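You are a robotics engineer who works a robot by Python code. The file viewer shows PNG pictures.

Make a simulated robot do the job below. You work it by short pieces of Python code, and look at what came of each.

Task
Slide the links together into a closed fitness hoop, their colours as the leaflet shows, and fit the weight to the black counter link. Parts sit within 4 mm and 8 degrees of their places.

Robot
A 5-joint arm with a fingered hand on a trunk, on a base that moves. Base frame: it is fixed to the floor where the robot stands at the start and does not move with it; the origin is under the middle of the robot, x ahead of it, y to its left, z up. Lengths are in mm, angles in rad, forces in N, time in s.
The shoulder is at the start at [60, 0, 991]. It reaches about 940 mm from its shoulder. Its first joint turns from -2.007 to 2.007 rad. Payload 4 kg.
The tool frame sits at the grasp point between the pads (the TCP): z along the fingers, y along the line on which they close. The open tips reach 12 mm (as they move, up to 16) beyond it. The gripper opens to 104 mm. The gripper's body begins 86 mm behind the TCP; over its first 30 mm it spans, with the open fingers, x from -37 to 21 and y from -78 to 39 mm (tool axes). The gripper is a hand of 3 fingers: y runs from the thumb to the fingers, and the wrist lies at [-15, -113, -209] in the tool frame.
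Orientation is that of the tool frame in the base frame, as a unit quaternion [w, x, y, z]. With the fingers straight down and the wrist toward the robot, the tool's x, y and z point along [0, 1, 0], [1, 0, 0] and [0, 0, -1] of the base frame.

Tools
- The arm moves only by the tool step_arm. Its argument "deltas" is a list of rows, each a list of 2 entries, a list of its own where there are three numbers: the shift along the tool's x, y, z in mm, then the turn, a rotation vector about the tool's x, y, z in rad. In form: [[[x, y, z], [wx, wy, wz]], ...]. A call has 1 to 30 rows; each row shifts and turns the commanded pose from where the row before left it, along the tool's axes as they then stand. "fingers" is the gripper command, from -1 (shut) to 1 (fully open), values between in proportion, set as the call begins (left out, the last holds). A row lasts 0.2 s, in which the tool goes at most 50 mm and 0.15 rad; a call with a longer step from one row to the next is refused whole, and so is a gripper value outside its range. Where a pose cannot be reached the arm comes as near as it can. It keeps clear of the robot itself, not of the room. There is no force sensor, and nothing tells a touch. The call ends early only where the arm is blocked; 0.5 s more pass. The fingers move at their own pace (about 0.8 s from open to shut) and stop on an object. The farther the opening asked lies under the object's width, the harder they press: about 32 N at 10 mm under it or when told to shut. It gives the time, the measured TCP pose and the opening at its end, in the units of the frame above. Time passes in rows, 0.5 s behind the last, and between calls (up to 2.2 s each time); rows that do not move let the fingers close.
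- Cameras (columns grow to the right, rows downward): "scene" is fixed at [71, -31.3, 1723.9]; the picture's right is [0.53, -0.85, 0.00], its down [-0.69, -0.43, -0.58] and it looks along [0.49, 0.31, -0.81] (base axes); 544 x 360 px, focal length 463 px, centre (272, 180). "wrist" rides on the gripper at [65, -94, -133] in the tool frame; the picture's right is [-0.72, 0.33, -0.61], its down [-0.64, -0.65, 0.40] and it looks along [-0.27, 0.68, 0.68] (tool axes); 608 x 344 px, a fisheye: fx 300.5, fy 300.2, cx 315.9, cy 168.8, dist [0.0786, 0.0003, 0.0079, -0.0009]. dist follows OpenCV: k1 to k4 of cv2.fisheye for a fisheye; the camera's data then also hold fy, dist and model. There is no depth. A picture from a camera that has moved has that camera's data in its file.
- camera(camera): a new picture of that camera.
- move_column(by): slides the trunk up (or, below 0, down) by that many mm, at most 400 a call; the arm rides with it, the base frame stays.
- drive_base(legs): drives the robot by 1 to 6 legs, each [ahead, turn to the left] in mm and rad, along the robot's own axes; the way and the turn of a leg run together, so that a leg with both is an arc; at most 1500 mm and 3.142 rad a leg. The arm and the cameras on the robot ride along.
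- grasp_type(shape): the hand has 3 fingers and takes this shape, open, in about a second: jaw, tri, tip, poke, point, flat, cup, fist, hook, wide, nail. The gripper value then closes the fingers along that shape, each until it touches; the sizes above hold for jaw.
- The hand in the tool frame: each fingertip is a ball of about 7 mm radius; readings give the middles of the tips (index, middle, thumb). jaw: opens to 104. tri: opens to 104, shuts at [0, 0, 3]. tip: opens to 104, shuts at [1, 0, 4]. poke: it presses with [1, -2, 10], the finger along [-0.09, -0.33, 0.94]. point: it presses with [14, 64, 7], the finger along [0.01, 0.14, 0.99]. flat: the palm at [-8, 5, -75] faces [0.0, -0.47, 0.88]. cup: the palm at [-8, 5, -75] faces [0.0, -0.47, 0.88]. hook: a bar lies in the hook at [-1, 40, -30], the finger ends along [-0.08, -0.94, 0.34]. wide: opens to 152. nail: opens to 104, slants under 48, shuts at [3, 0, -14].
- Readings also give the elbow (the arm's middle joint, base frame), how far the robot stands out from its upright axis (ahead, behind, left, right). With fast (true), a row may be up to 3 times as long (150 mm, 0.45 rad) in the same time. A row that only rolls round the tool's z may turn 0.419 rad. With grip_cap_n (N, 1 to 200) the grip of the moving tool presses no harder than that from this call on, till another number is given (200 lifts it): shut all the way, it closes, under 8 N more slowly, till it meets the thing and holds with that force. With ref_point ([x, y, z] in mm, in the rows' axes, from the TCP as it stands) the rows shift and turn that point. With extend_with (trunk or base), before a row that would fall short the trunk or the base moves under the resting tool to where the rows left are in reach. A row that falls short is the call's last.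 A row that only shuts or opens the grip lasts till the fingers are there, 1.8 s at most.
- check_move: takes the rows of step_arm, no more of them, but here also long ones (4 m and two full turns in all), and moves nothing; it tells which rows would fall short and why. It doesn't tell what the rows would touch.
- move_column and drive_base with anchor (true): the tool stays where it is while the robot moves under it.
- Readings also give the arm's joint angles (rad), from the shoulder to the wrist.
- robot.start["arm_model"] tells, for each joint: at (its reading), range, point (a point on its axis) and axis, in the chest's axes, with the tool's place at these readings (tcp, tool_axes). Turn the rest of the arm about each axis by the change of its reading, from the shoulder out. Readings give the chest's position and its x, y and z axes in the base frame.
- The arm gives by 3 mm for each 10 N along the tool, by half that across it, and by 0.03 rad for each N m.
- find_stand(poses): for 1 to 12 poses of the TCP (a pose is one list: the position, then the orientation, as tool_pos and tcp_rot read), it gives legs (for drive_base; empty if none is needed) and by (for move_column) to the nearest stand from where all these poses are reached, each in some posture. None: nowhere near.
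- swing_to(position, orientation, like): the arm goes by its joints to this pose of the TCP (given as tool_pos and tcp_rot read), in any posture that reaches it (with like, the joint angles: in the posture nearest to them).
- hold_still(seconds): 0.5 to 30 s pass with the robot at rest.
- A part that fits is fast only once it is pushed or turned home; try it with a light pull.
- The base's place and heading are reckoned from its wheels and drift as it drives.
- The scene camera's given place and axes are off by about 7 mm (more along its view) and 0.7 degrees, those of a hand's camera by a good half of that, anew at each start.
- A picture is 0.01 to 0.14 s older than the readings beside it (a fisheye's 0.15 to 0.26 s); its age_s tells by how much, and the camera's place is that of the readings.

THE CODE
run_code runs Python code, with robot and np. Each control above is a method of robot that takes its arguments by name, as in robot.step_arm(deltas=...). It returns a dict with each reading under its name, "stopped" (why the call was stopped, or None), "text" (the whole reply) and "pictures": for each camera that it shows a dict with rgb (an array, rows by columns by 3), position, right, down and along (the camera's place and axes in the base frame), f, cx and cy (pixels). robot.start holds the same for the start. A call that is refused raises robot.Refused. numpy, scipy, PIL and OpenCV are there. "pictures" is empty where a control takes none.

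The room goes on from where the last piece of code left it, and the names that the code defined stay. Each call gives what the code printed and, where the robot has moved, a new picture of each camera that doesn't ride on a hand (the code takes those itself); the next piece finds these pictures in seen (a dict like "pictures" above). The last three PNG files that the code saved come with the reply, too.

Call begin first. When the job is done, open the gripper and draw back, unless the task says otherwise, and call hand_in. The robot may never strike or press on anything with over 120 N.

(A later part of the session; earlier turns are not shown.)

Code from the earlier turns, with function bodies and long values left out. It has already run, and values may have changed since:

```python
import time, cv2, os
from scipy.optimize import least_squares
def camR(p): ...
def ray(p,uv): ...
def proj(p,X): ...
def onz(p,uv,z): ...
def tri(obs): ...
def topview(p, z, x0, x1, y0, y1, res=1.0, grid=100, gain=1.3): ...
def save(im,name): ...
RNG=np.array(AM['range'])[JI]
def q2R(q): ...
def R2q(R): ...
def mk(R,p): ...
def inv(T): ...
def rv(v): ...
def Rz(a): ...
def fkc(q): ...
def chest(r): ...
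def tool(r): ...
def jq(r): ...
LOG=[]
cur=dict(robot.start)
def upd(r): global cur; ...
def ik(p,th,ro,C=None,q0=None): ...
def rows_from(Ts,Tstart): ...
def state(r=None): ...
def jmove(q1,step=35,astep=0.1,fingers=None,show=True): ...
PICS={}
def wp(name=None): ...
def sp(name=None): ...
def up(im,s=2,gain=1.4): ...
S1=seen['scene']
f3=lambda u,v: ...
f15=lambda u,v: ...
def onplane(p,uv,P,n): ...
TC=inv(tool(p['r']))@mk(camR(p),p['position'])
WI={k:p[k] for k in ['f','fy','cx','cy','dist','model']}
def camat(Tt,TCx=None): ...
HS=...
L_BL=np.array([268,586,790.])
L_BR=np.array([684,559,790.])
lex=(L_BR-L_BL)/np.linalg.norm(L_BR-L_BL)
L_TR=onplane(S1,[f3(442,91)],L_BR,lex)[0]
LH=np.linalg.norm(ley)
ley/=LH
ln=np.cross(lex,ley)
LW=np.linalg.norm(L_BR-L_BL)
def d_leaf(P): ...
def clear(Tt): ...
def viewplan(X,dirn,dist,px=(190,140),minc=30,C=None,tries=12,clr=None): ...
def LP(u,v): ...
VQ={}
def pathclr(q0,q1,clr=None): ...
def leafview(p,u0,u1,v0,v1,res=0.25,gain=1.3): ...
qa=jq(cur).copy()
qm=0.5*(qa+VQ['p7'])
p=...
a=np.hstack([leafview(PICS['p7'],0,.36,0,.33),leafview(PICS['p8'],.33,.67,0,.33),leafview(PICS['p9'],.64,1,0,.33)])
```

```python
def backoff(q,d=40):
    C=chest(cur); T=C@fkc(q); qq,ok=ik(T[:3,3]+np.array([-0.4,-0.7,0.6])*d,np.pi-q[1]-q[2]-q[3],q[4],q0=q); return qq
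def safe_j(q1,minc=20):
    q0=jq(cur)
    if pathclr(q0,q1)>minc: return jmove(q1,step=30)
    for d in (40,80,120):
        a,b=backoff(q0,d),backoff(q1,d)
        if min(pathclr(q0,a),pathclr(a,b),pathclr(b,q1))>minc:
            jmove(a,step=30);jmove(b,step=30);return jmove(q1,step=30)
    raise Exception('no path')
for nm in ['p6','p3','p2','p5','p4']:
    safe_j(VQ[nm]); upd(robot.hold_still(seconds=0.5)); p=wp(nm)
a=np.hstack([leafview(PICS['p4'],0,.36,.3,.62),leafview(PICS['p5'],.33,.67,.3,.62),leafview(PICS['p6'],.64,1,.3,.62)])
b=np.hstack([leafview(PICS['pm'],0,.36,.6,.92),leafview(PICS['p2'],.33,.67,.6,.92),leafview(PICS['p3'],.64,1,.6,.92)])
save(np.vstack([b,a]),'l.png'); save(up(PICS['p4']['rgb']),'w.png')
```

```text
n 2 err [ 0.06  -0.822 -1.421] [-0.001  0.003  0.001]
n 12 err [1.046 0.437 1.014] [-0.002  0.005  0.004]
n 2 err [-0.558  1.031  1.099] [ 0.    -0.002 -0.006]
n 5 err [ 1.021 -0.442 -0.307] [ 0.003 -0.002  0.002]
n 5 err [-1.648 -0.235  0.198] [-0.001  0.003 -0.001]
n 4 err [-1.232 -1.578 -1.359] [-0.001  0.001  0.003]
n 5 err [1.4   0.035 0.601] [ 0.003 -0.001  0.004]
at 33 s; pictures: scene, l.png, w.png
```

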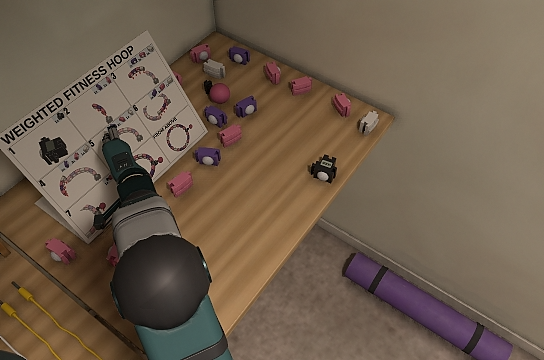

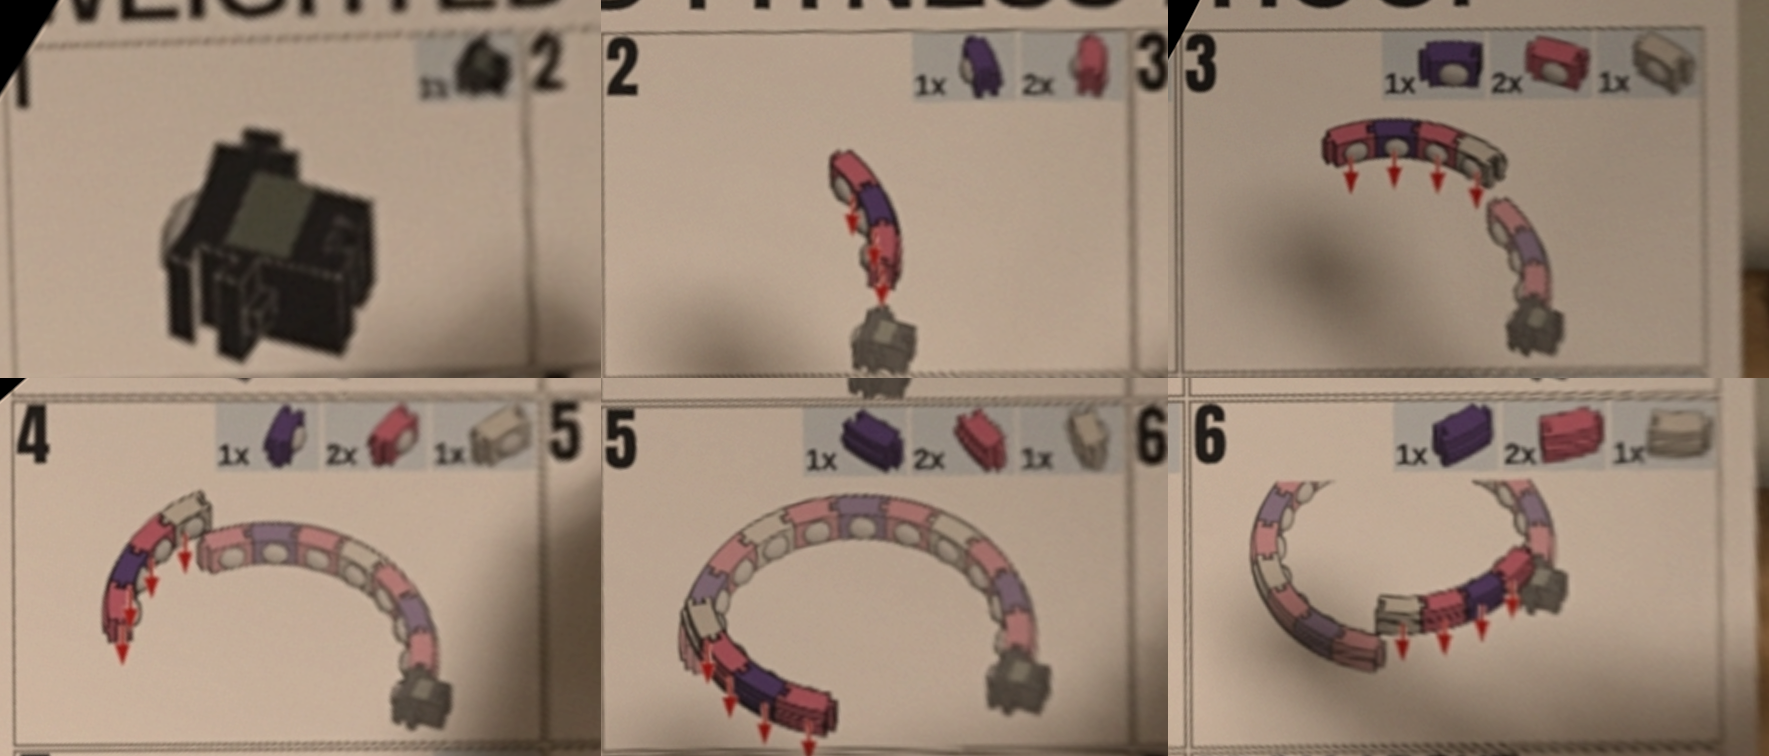

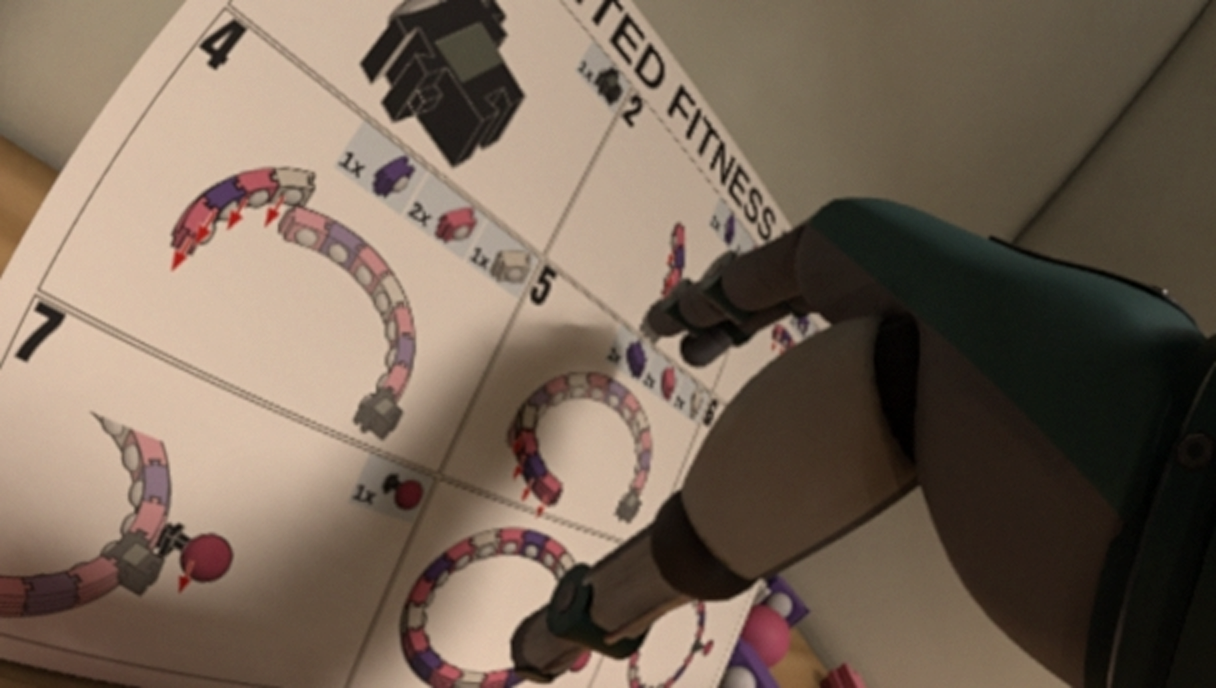

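```python
jmove(backoff(jq(cur),100))
q,ok=ik([60+440*np.cos(1.0),440*np.sin(1.0),1150],0.9,0); print(q,ok,pathclr(jq(cur),q)); jmove(q)
ims=[]
for a in [0,-35]:
    q=jq(cur); q[0]=-np.radians(a); jmove(q,step=45)
    ims.append(wp('lookb%d'%a)['rgb'])
save(up(np.hstack(ims),1.5),'w.png')
```

```text
n 4 err [-0.858 -0.242 -0.143] [ 0.    -0.    -0.002]
[-0.966 -0.341  2.014  0.569  0.   ] False 92.12214557046866
n 9 err [ 7.467 10.353 -7.   ] [-0.009  0.    -0.001]
n 10 err [1.359 2.072 3.041] [ 0.003  0.005 -0.002]
n 7 err [ 66.638 165.232  -0.978] [ 0.002  0.101 -0.38 ]
at 40 s; pictures: scene, w.png
```

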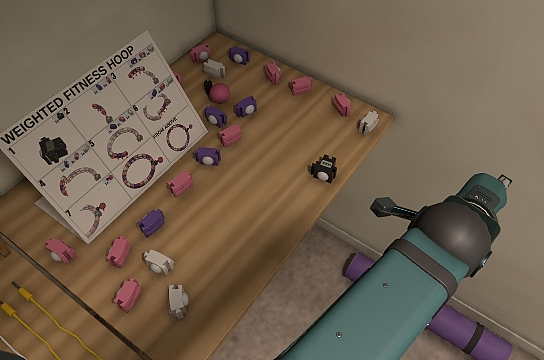

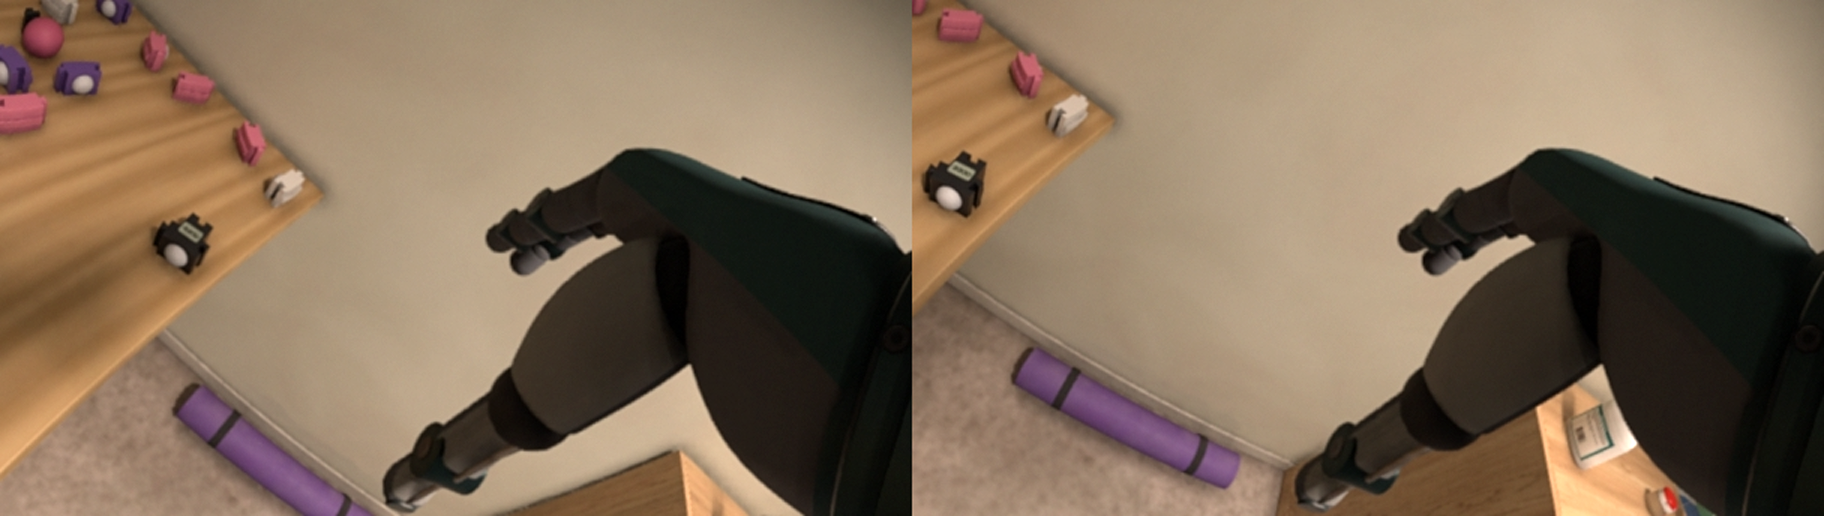

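```python
print(cur['text'])
```

```text
time_s: 39.9
tool_pos: [505.3, -82.7, 1144.4]
tcp_rot: [0.1, 0.774, 0.62, 0.082]
grip_width: 103.6
shape: jaw
fingertips: [[5.9, 57.7, 3.0], [-10.7, 59.4, 3.6], [0.4, -59.2, 2.1]]
joint angles: [0.216, -0.311, 0.0, 2.012, 0.0, 0.532, 0.003]
elbow: [-3.8, 14.1, 1326.7]
out of reach, approached as far as the arm can: row 3 (row 3: joint 2 at its end (1 is at the shoulder); short by 19.0 mm and 0.052 rad)
joints allow a turn about the tool's z of: [0.0, 0.0]
trunk travel left (down, up): [-504.0, 486.0]
robot x, y, heading: [-1.9, 0.7, 0.004]
stands out: [573.0, 286.0, 326.0, 326.0]
chest position: [-0.8, -1.1, 990.5]
chest axes: [[1.0, 0.0, 0.0001], [0.0, 1.0, 0.0], [-0.0001, 0.0, 1.0]]
at 40 s; pictures: none, as the robot has not moved
```

```python
def upd(r):
    global cur
    if 'tool_pos' in r:
        cur=r; LOG.append({k:v for k,v in r.items() if k not in('pictures','text')})
    if r.get('stopped'): print('STOPPED:',r['stopped'])
    for l in r['text'].split('\n'):
        if 'out of reach' in l or 'block' in l or 'short' in l: print('!!',l); r['stopped']=r['stopped'] or l
    return r
def inrange(q,m=0.04): return bool(np.all(q>RNG[:,0]+m) and np.all(q<RNG[:,1]-m))
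q=np.array([0.2,-0.15,1.85,0.55,0]); print((chest(cur)@fkc(q))[:3,3]); jmove(q)
ims=[]
for a in [-40,-75,-108]:
    q[0]=-np.radians(a); jmove(q,step=45)
    ims.append(wp('lookb%d'%a)['rgb'])
    if a==-40: 
        pass
save(up(np.vstack([np.hstack(ims[:2]),np.hstack([ims[2],ims[2]*0])]),1.5),'w.png')
```

```text
[ 555.88   -86.391 1147.795]
n 2 err [ 1.22  -1.809  0.505] [-0.001 -0.005 -0.001]
n 6 err [-1.846 -2.161  2.052] [ 0.004 -0.005  0.005]
n 7 err [ 3.236 -1.66  -4.5  ] [-0.001 -0.002 -0.003]
n 7 err [-1.594 -1.528 -2.34 ] [0.011 0.    0.003]
at 47 s; pictures: scene, w.png
```

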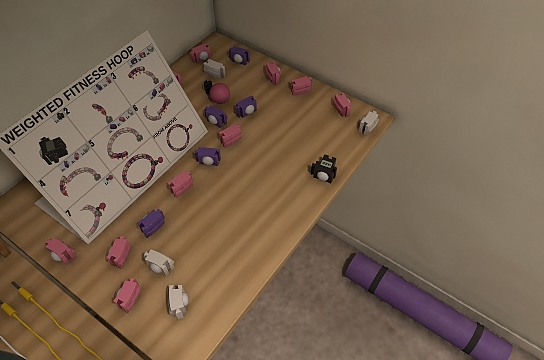

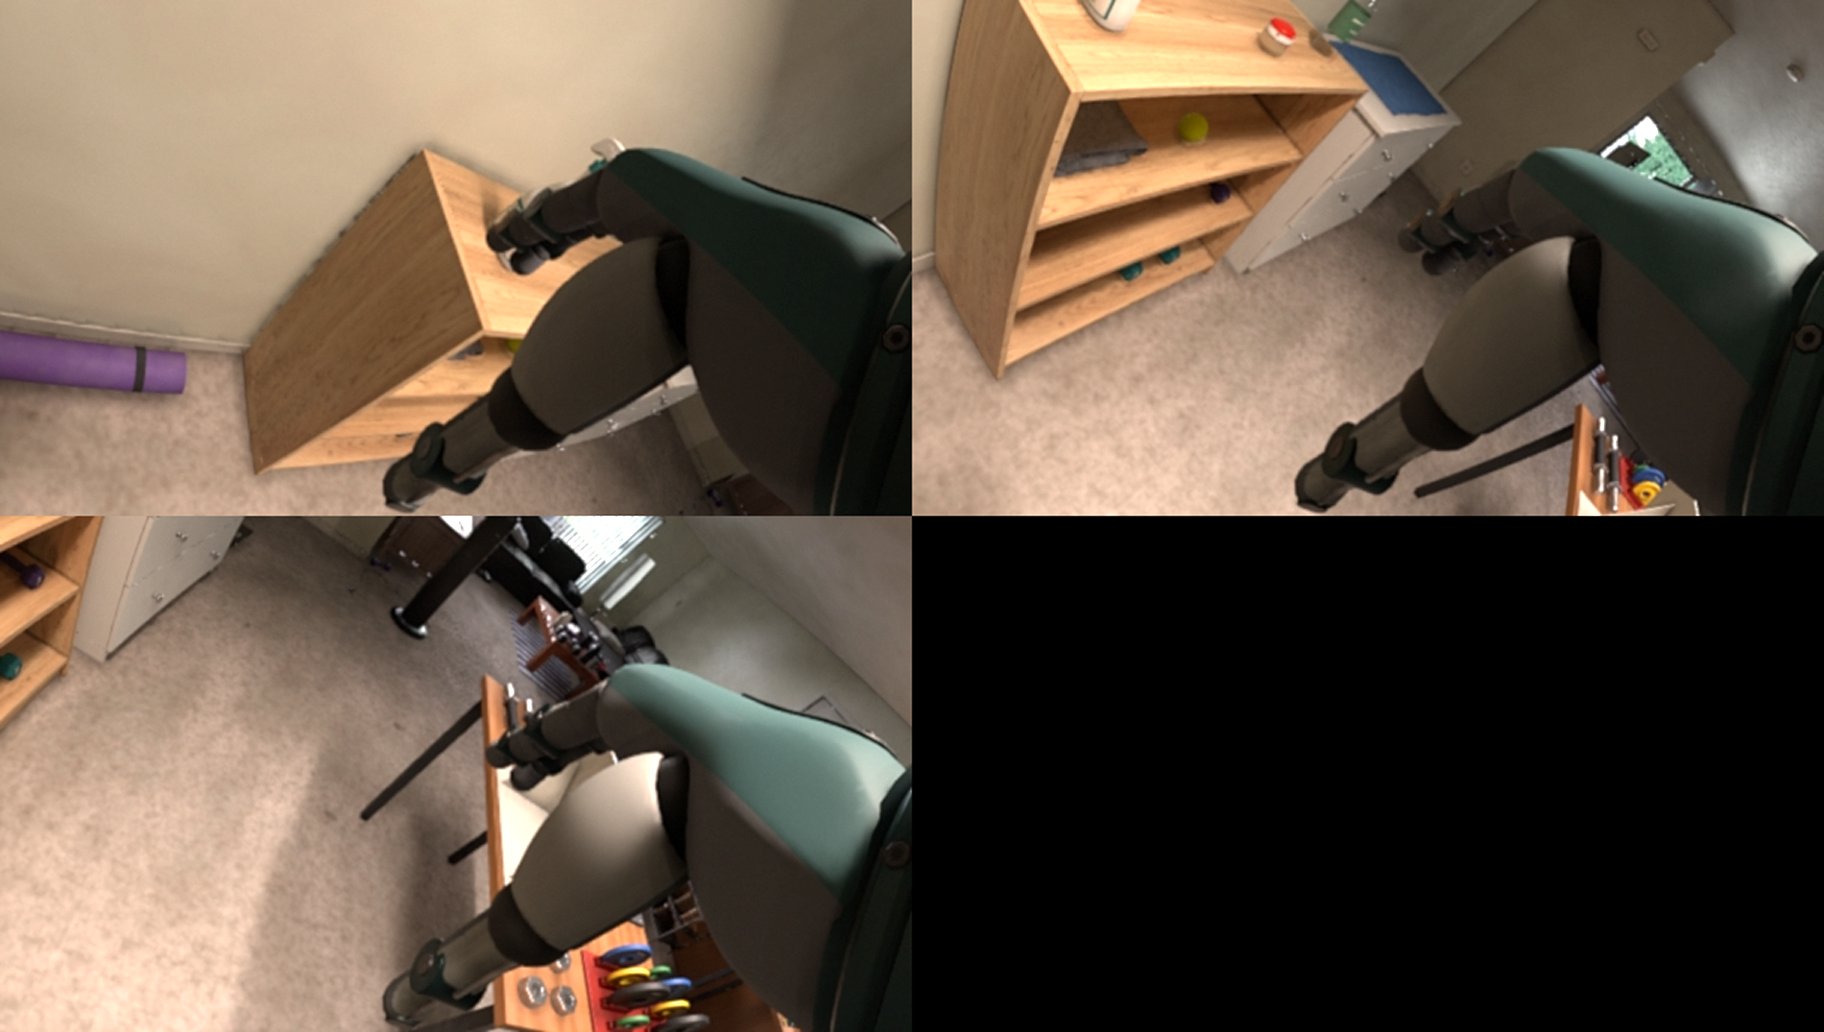

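```python
print('shelf',onz(PICS['lookb-40'],[f15(256,474),f15(246,350)],0),onz(PICS['lookb-75'],[f15(1000-912,378),f15(1215-912,268)],0))
print('mat',onz(PICS['lookb-40'],[f15(185,392)],20), onz(S1,[(343,272)],30))
print('legs',onz(PICS['lookb-108'],[f15(364,818-516),f15(452,862-516)],0),onz(PICS['lookb-75'],[f15(1417-912,493)],0))
print('corner',tri([(PICS['lookb-108'],f15(486,676-516)),(PICS['lookb-75'],f15(1580-912,405))]))
print(onz(PICS['lookb-108'],[f15(486,676-516),f15(503,1022-516)],760))
q=jq(cur); q[0]=0.45; q[4]=0; jmove(q,step=45)
# look back toward the base / under the table: flip the hand
for ro,th in [(-1.5,0.3),(-2.2,0.0),(-2.6,-0.3),(1.5,0.3),(2.2,0),(2.9,0)]:
    q,ok=ik([520,-200,800],th,ro); c=camat(chest(cur)@fkc(q)); print(ro,th,q,ok,c['position'],c['along'],-c['right'])
```

```text
shelf [[ 591.35  -677.012    0.   ]
 [ 964.507 -708.325    0.   ]] [[  585.435  -676.415     0.   ]
 [  540.441 -1510.369     0.   ]]
mat [[ 825.785 -505.044   20.   ]] [[870.183 139.824  30.   ]]
legs [[ -629.57  -1479.735     0.   ]
 [-1076.986 -1457.675     0.   ]] [[ -631.939 -1499.92      0.   ]]
corner (array([ -585.811, -1550.572,   747.605]), [array([ 0.499, -0.295]), array([-0.52,  0.11])])
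[[ -567.285 -1516.246   760.   ]
 [ -502.49   -551.34    760.   ]]
n 17 err [-4.406  7.687 -0.975] [-0.004  0.003 -0.006]
-1.5 0.3 [ 0.34   0.476  1.957  0.408 -1.5  ] True [ 419.707 -153.522  936.199] [ 0.555 -0.07  -0.829] [-0.797 -0.332 -0.505]
-2.2 0.0 [ 0.333  0.564  1.785  0.793 -2.2  ] True [ 455.698 -213.554  962.636] [ 0.216  0.21  -0.954] [-0.503 -0.813 -0.293]
-2.6 -0.3 [ 0.346  0.707  1.54   1.195 -2.6  ] True [ 512.434 -253.706  966.816] [-0.145  0.372 -0.917] [-0.247 -0.911 -0.33 ]
1.5 0.3 [0.48  0.434 2.066 0.342 1.5  ] True [ 532.502 -207.827  974.79 ] [-0.04  -0.155 -0.987] [ 0.96   0.267 -0.081]
2.2 0 [0.447 0.511 1.877 0.754 2.2  ] True [ 545.963 -260.366  962.637] [-0.248  0.17  -0.954] [ 0.896 -0.333 -0.293]
2.9 0 [0.395 0.5   1.895 0.746 2.9  ] True [ 504.239 -263.797  962.637] [-0.095  0.286 -0.954] [ 0.513 -0.807 -0.293]
at 52 s; pictures: scene
```

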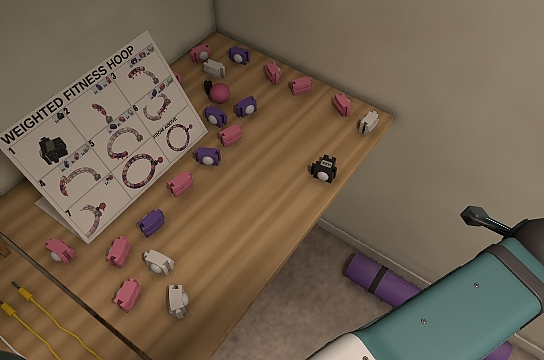

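```python
q1,ok=ik([520,-220,900],0.4,0); assert inrange(q1); jmove(q1,step=45)
q2,ok=ik([500,-220,560],0.0,-0.6); print(q2); assert inrange(q2); jmove(q2,step=45)
ims=[wp('u1')['rgb']]
q3,ok=ik([500,-220,560],0.0,0.9); print(q3); assert inrange(q3); jmove(q3,step=45,astep=0.14)
ims.append(wp('u2')['rgb'])
q3,ok=ik([500,-220,560],0.3,-2.0); print(q3); assert inrange(q3); jmove(q3,step=45,astep=0.14)
ims.append(wp('u3')['rgb'])
q3,ok=ik([420,-220,560],-0.6,-1.6); print(q3); assert inrange(q3); jmove(q3,step=45,astep=0.14)
ims.append(wp('u4')['rgb'])
save(up(np.vstack([np.hstack(ims[:2]),np.hstack(ims[2:])]),1.5),'w.png')
```

```text
n 6 err [ 4.  -3.8  1.3] [ 0.    -0.003 -0.003]
[ 0.446  1.169  1.473  0.5   -0.6  ]
n 9 err [-0.6  1.  -0.6] [-0.001  0.002 -0.   ]
[0.537 1.123 1.599 0.42  0.9  ]
n 12 err [ 0.4 -2.8 -0.7] [-0.002  0.003  0.001]
[ 0.383  1.056  1.888 -0.103 -2.   ]
n 23 err [-0.6  0.7  2.6] [-0.001 -0.004 -0.009]
[ 0.461  1.366  1.197  1.178 -1.6  ]
n 8 err [ 0.9  0.1 -0.3] [-0.001  0.003  0.008]
at 66 s; pictures: scene, w.png
```

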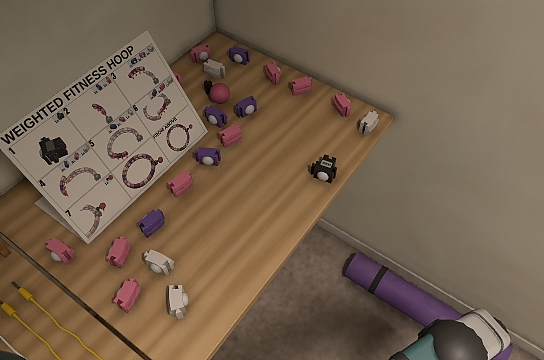

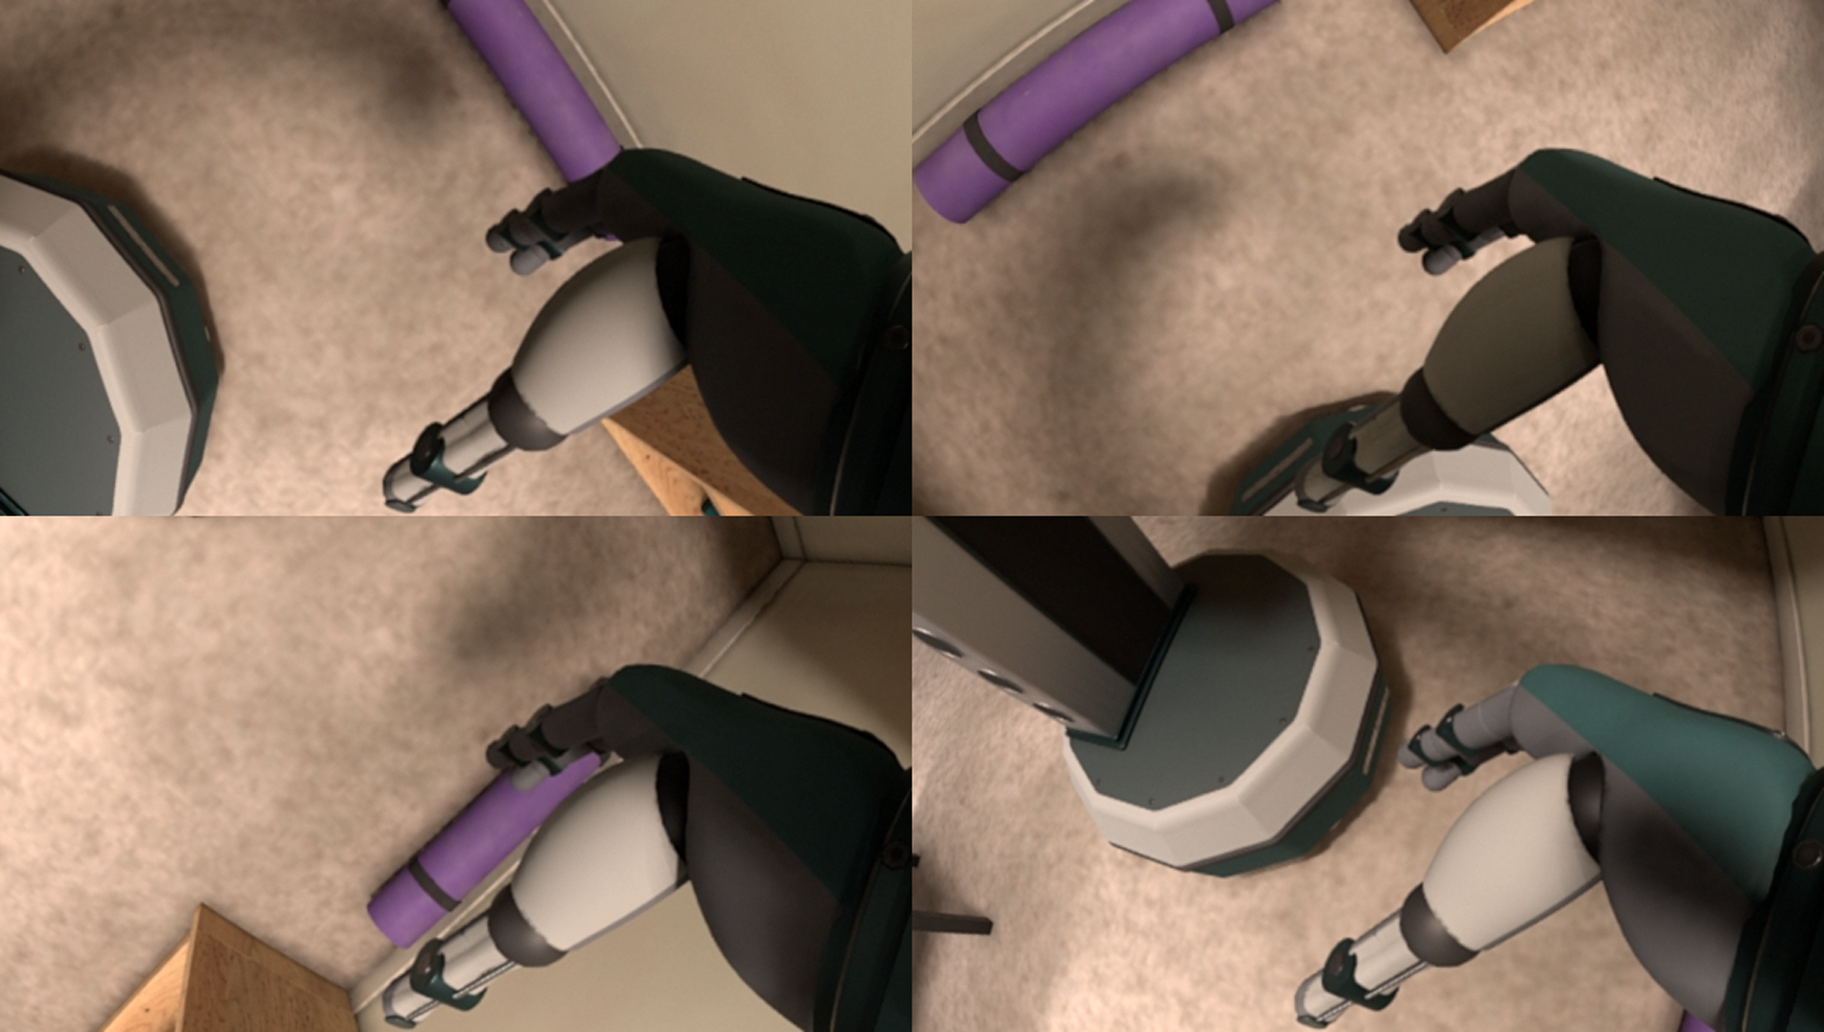

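```python
X,e=tri([(PICS['u1'],f15(110,439)),(PICS['u4'],f15(1220-912,779-516))]);print(X,e)
X,e=tri([(PICS['u1'],f15(82,346)),(PICS['u4'],f15(1281-912,721-516))]);print(X,e)
print(onz(PICS['u4'],[f15(1125-912,747-516),f15(1196-912,588-516),f15(1068-912,737-516)],X[2]))
print(onz(PICS['u4'],[f15(1225-912,877-516),f15(1112-912,845-516),f15(1315-912,850-516),f15(1390-912,690-516)],60))
q=viewplan(np.array([0,0,850.]),[-0.9,0.3,0.1],400,px=(180,170),clr=lambda T:np.array([100.]))
```

```text
[ 166.17  -155.659  289.362] [array([-0.654,  0.711]), array([0.793, 0.26 ])]
[214.133 -71.257 282.812] [array([-0.71 ,  0.671]), array([0.775, 0.255])]
[[  -1.976 -143.269  282.812]
 [  -4.77   116.298  282.812]
 [-122.089 -148.871  282.812]]
[[  81.754 -271.974   60.   ]
 [-172.888 -286.021   60.   ]
 [ 219.637 -190.365   60.   ]
 [ 267.89    99.589   60.   ]]
cost 0.05 q [ 0.418  1.219  1.787  1.677 -1.034] tcp [214.796 -94.942 750.177] px [179.927 170.481] d 400 ang 0 clr 100
at 66 s; pictures: none, as the robot has not moved
```

```python
q=viewplan(np.array([30,0,850.]),[-0.9,0.35,0.05],470,px=(200,170),clr=lambda T:np.array([100.]))
assert inrange(q); jmove(q,step=45,astep=0.14); p=wp('carr'); 
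im=up(p['rgb'])
for P in [[60,0,990],[60,0,890],[60,0,790],[60,0,690],[160,0,790],[0,-130,790],[0,130,790]]:
    u=proj(p,P)[0]*2+.5; cv2.circle(im,(int(u[0]),int(u[1])),3,(255,0,0),-1); cv2.putText(im,str(P),(int(u[0]),int(u[1])),0,.4,(255,255,0))
save(im,'w.png')
```

```text
cost 0.04 q [ 0.449  1.254  1.452  1.957 -0.912] tcp [ 304.34  -139.827  777.016] px [198.481 171.01 ] d 470 ang 1 clr 100
n 9 err [ 0.46   1.627 -1.216] [ 0.002 -0.006  0.003]
at 68 s; pictures: scene, w.png
```

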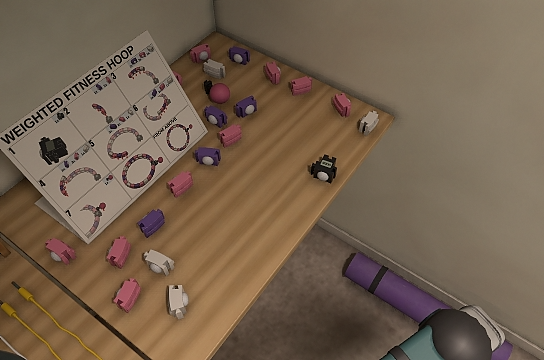

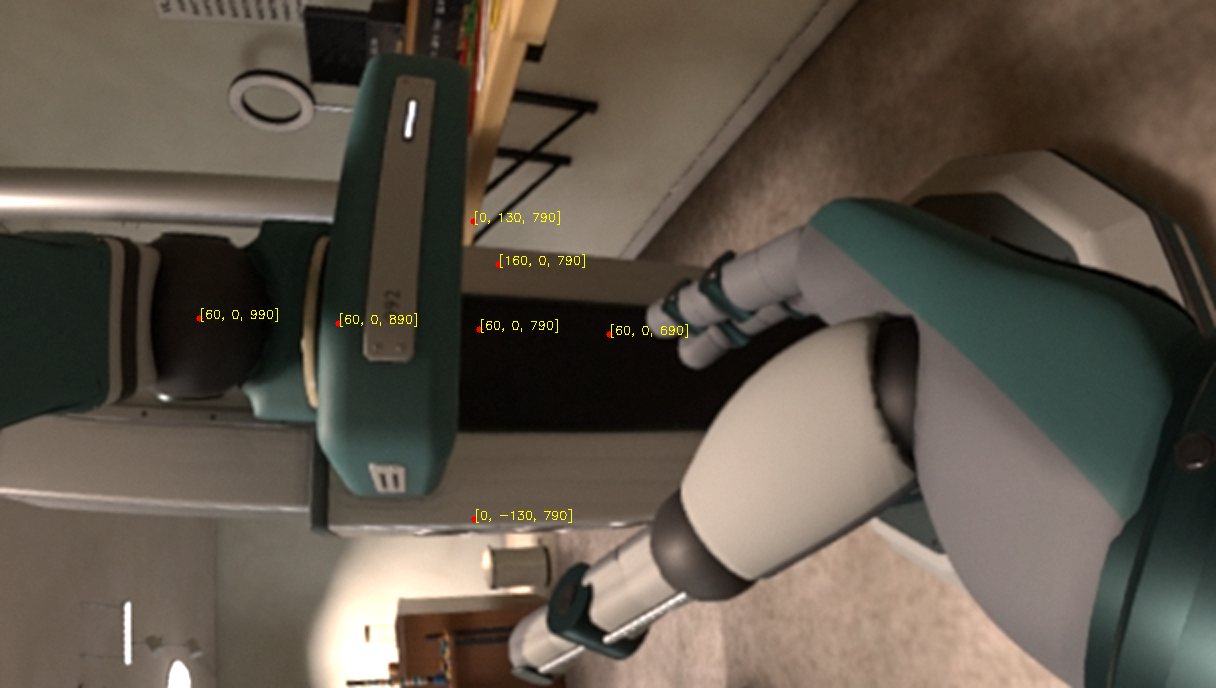

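```python
q1,ok=ik([520,-220,850],0.2,-0.3); assert inrange(q1); jmove(q1,step=45,astep=0.14)
q1,ok=ik([520,-220,1000],0.646,0); assert inrange(q1); jmove(q1,step=45,astep=0.14)
r=upd(robot.move_column(by=120)); print(r['text'])
p=sp(); print({a:b for a,b in p.items() if a not in('rgb','r')})
```

```text
n 14 err [-0.5 -1.4  1.6] [0.007 0.003 0.001]
n 4 err [-1.9  0.2 -1. ] [-0.007  0.     0.006]
time_s: 74.9
tool_pos: [518.9, -220.1, 1119.1]
tcp_rot: [0.002, 0.855, 0.518, 0.001]
grip_width: 103.6
shape: jaw
fingertips: [[5.9, 57.7, 3.0], [-10.7, 59.4, 3.6], [0.4, -59.2, 2.1]]
joint angles: [0.476, 0.061, 0.0, 1.957, 0.0, 0.473, 0.0]
elbow: [112.0, -28.8, 1445.5]
trunk travel left (down, up): [-624.0, 366.0]
robot x, y, heading: [-1.9, 0.7, 0.004]
stands out: [585.0, 286.0, 326.0, 326.0]
chest position: [-0.3, 0.9, 1111.0]
chest axes: [[1.0, 0.0, 0.0], [0.0, 1.0, -0.0001], [0.0, 0.0001, 1.0]]
{'position': array([  71. ,  -31.3, 1723.9]), 'right': array([ 0.532, -0.847,  0.   ]), 'down': array([-0.689, -0.432, -0.583]), 'along': array([ 0.493,  0.31 , -0.813]), 'f': 462.9, 'cx': 272.0, 'cy': 180.0, 'age_s': 0.034}
at 75 s; pictures: scene
```

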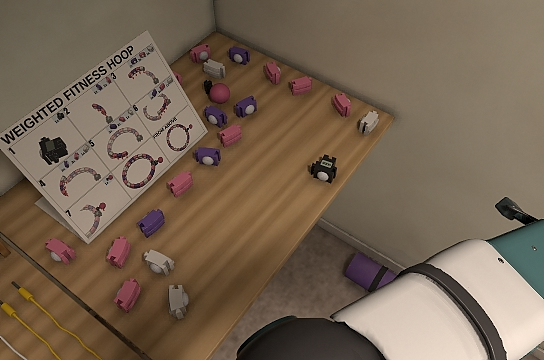

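```python
ZT=790.
sc_px=dict(pA=(180,752),pB=(355,757),pC=(381,885),wA=(476,787),wB=(531,903),vA=(453,668),pD=(540,550),vB=(623,469),pE=(690,407),vC=(646,348),vD=(738,320),W=(658,279),wC=(644,205),pF=(601,160),vE=(717,165),pG=(817,217),pH=(903,255),pI=(1026,313),wD=(1106,369),K=(971,512),pJ=(525,235))
XY0={k:onz(S1,[f3(*v)],ZT+20)[0,:2] for k,v in sc_px.items()}
for k,v in XY0.items(): print(k,v.round(0),end='; ')
OBS=dict(XY0)
def clear(Tt):
    P=HS[:,:3]@Tt[:3,:3].T+Tt[:3,3]; r=HS[:,3]
    O=np.array(list(OBS.values()))
    dh=np.maximum(np.linalg.norm(P[:,None,:2]-O[None],axis=2)-36,0); dv=np.maximum(P[:,2]-(ZT+45),0)[:,None]
    dl=np.sqrt(dh**2+dv**2).min(1)-r
    return np.r_[d_leaf(P)-r, P[:,2]-r-ZT, dl, (985+0.06*(P[:,1]-150))-P[:,0]-r, (855-0.06*P[:,0])-P[:,1]-r]
print()
X=np.r_[XY0['wB'],ZT+25]
for i,d in enumerate([[0,0,-1],[0.5,0.5,-0.7],[-0.5,0.5,-0.7],[-0.5,-0.5,-0.7],[0.5,-0.5,-0.7]]):
    VQ['c%d'%i]=viewplan(X,d,115,px=(120,170),minc=20,tries=8)
```

```text
pA [218. 610.]; pB [283. 499.]; pC [220. 416.]; wA [311. 409.]; wB [265. 321.]; vA [378. 488.]; pD [500. 501.]; vB [602. 495.]; pE [689. 487.]; vC [725. 561.]; vD [798. 510.]; W [802. 603.]; wC [879. 676.]; pF [910. 752.]; vE [966. 649.]; pG [954. 523.]; pH [952. 425.]; pI [946. 291.]; wD [922. 199.]; K [718. 225.]; pJ [783. 747.]; 
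cost 1.76 q [-1.086  0.672  2.108  1.055  2.36 ] tcp [176.698 253.241 831.09 ] px [102.652 170.039] d 120 ang 17 clr 20
cost 0.05 q [-0.967  0.656  2.496 -1.122 -0.939] tcp [340.785 373.753 868.38 ] px [119.953 171.233] d 115 ang 2 clr 26
cost 6.22 q [-0.831  0.729  2.021  1.188  1.622] tcp [214.231 221.523 848.856] px [ 87.876 176.   ] d 121 ang 37 clr 20
cost 0.19 q [-0.976  0.874  1.776  1.58   2.013] tcp [200.704 254.823 870.548] px [120.174 169.231] d 115 ang 1 clr 31
cost 4.93 q [-1.215  0.793  1.932  1.283  2.724] tcp [160.55  273.866 831.558] px [ 98.537 151.845] d 122 ang 32 clr 20
at 75 s; pictures: none, as the robot has not moved
```

```python
def lifted(q,dz):
    T=chest(cur)@fkc(q); qq,ok=ik(T[:3,3]+[0,0,dz],np.pi-q[1]-q[2]-q[3],q[4],q0=q); return np.clip(qq,RNG[:,0]+.05,RNG[:,1]-.05)
def safe_j(q1,minc=15,step=40):
    q0=jq(cur); m=min(minc,pathclr(q0,q0)-2,pathclr(q1,q1)-2)
    if pathclr(q0,q1)>m+0: return jmove(q1,step=step,astep=0.14,show=False)
    for d0,d1 in ((0,50),(50,0),(50,50),(0,100),(100,0),(100,100),(160,160)):
        a,b=lifted(q0,d0),lifted(q1,d1)
        if min(pathclr(q0,a),pathclr(b,q1))>m and pathclr(a,b)>max(m,minc):
            for qq,s in ((a,30),(b,step),(q1,25)):
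                if np.abs(qq-jq(cur)).max()>0.012 or qq is q1:
                    r=jmove(qq,step=s,astep=0.14,show=False)
                    if r['stopped']: raise Exception('stopped')
            return r
    raise Exception('no path')
ims=[]
for nm in ['c1','c2','c3','c0']:
    safe_j(VQ[nm]); upd(robot.hold_still(seconds=0.5)); p=wp(nm); ims.append(p['rgb'][:, :330])
save(up(np.vstack([np.hstack(ims[:2]),np.hstack(ims[2:])]),2),'w.png')
```

```text
!! out of reach, approached as far as the arm can: row 1 (row 1: the arm can't take that pose from this posture; short by 15.0 mm and 0.122 rad)
at 92 s; pictures: scene, w.png
```

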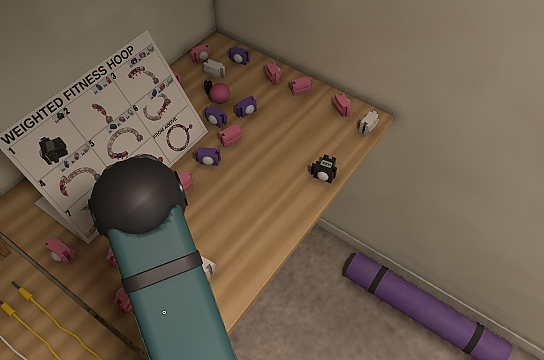

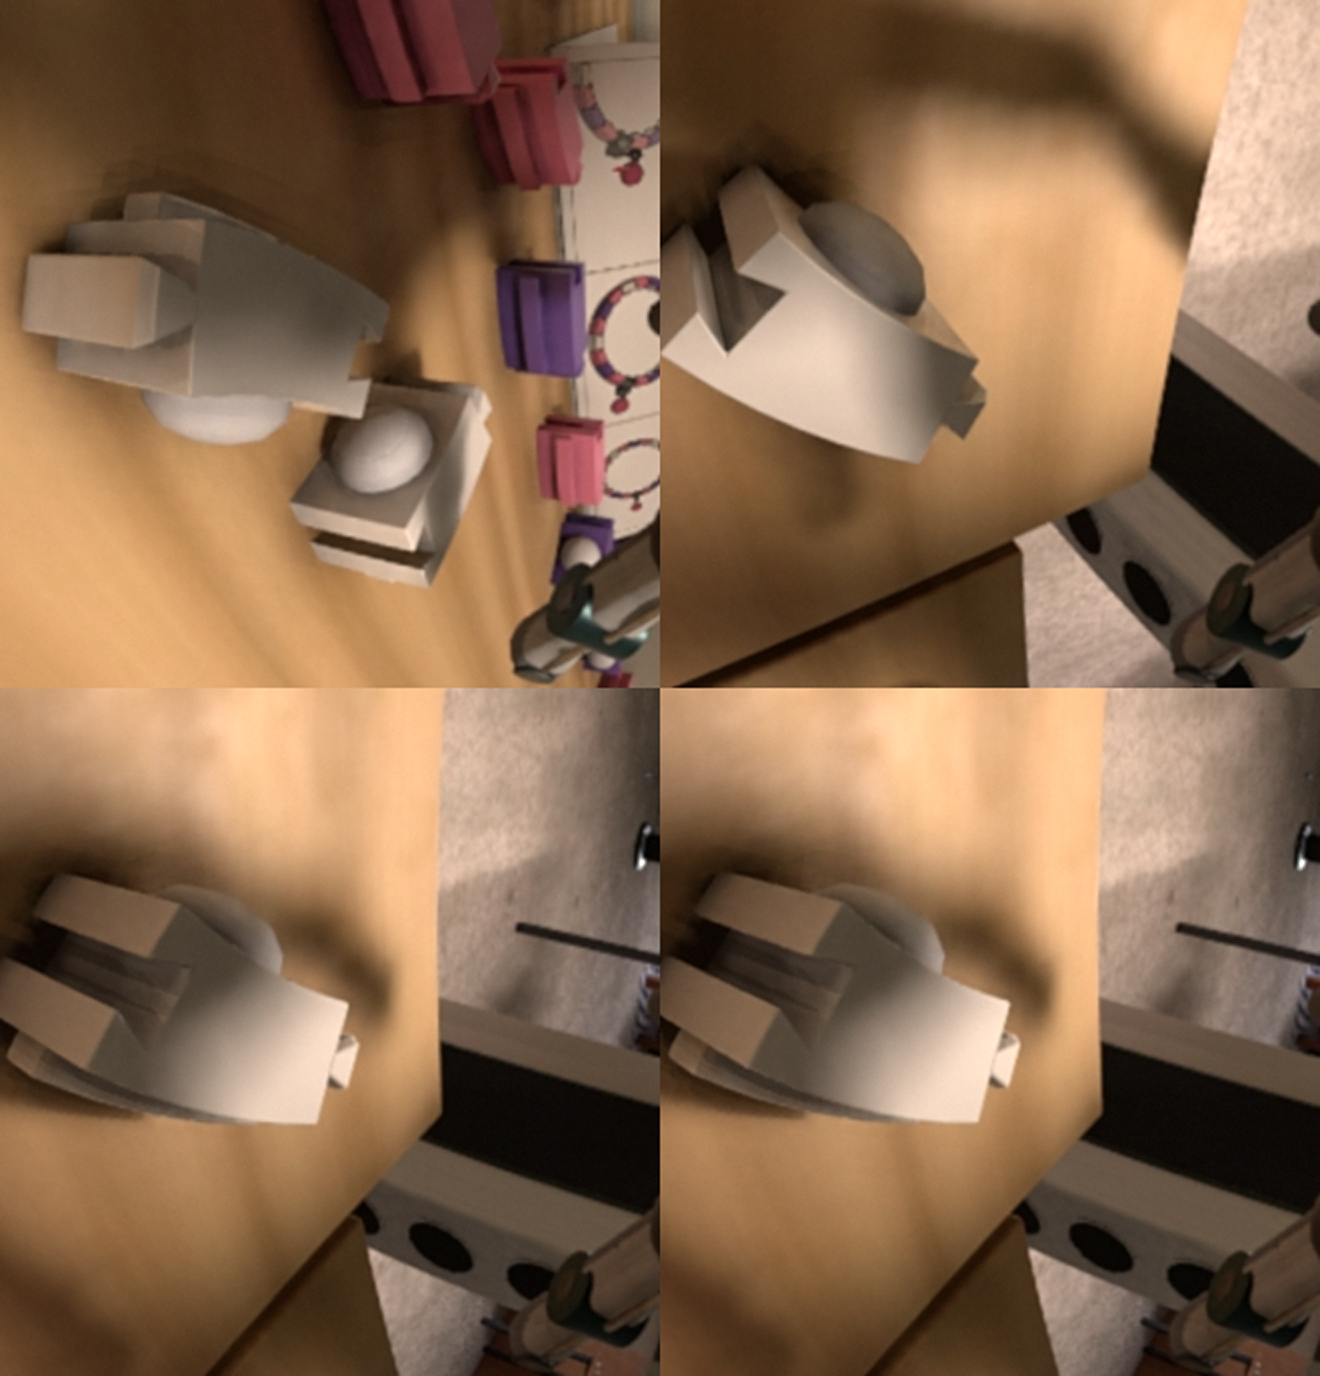

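```python
print(cur['text'])
def crop(p,x0,y0,x1,y1,s=5,gain=1.3,grid=True):
    im=up(p['rgb'][y0:y1,x0:x1],s,gain)
    if grid:
        for x in range((x0//10+1)*10,x1,10):
            c=int((x-x0+.5)*s); cv2.line(im,(c,0),(c,6),(0,255,255))
            if x%20==0: cv2.putText(im,str(x),(c-12,18),0,.4,(0,255,255))
        for y in range((y0//10+1)*10,y1,10):
            c=int((y-y0+.5)*s); cv2.line(im,(0,c),(6,c),(0,255,255))
            if y%20==0: cv2.putText(im,str(y),(8,c+4),0,.4,(0,255,255))
    return im
save(crop(PICS['c1'],0,80,260,300,5,1.5),'a.png');save(crop(PICS['c2'],0,70,200,250,5),'b.png');save(crop(PICS['c3'],0,80,200,240,5),'c.png')
```

```text
time_s: 92.3
tool_pos: [200.4, 253.5, 871.0]
tcp_rot: [0.059, 0.889, 0.092, -0.445]
grip_width: 103.6
shape: jaw
fingertips: [[5.9, 57.7, 3.0], [-10.7, 59.4, 3.6], [0.4, -59.2, 2.1]]
joint angles: [-0.979, 0.867, 0.0, 1.78, 0.0, 1.581, 2.011]
elbow: [219.1, 235.1, 1300.9]
trunk travel left (down, up): [-624.0, 366.0]
robot x, y, heading: [-1.9, 0.7, 0.004]
stands out: [391.0, 286.0, 466.0, 326.0]
chest position: [-0.3, 1.1, 1111.1]
chest axes: [[1.0, 0.0, 0.0], [0.0, 1.0, -0.0002], [0.0, 0.0002, 1.0]]
at 92 s; pictures: a.png, b.png, c.png
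```

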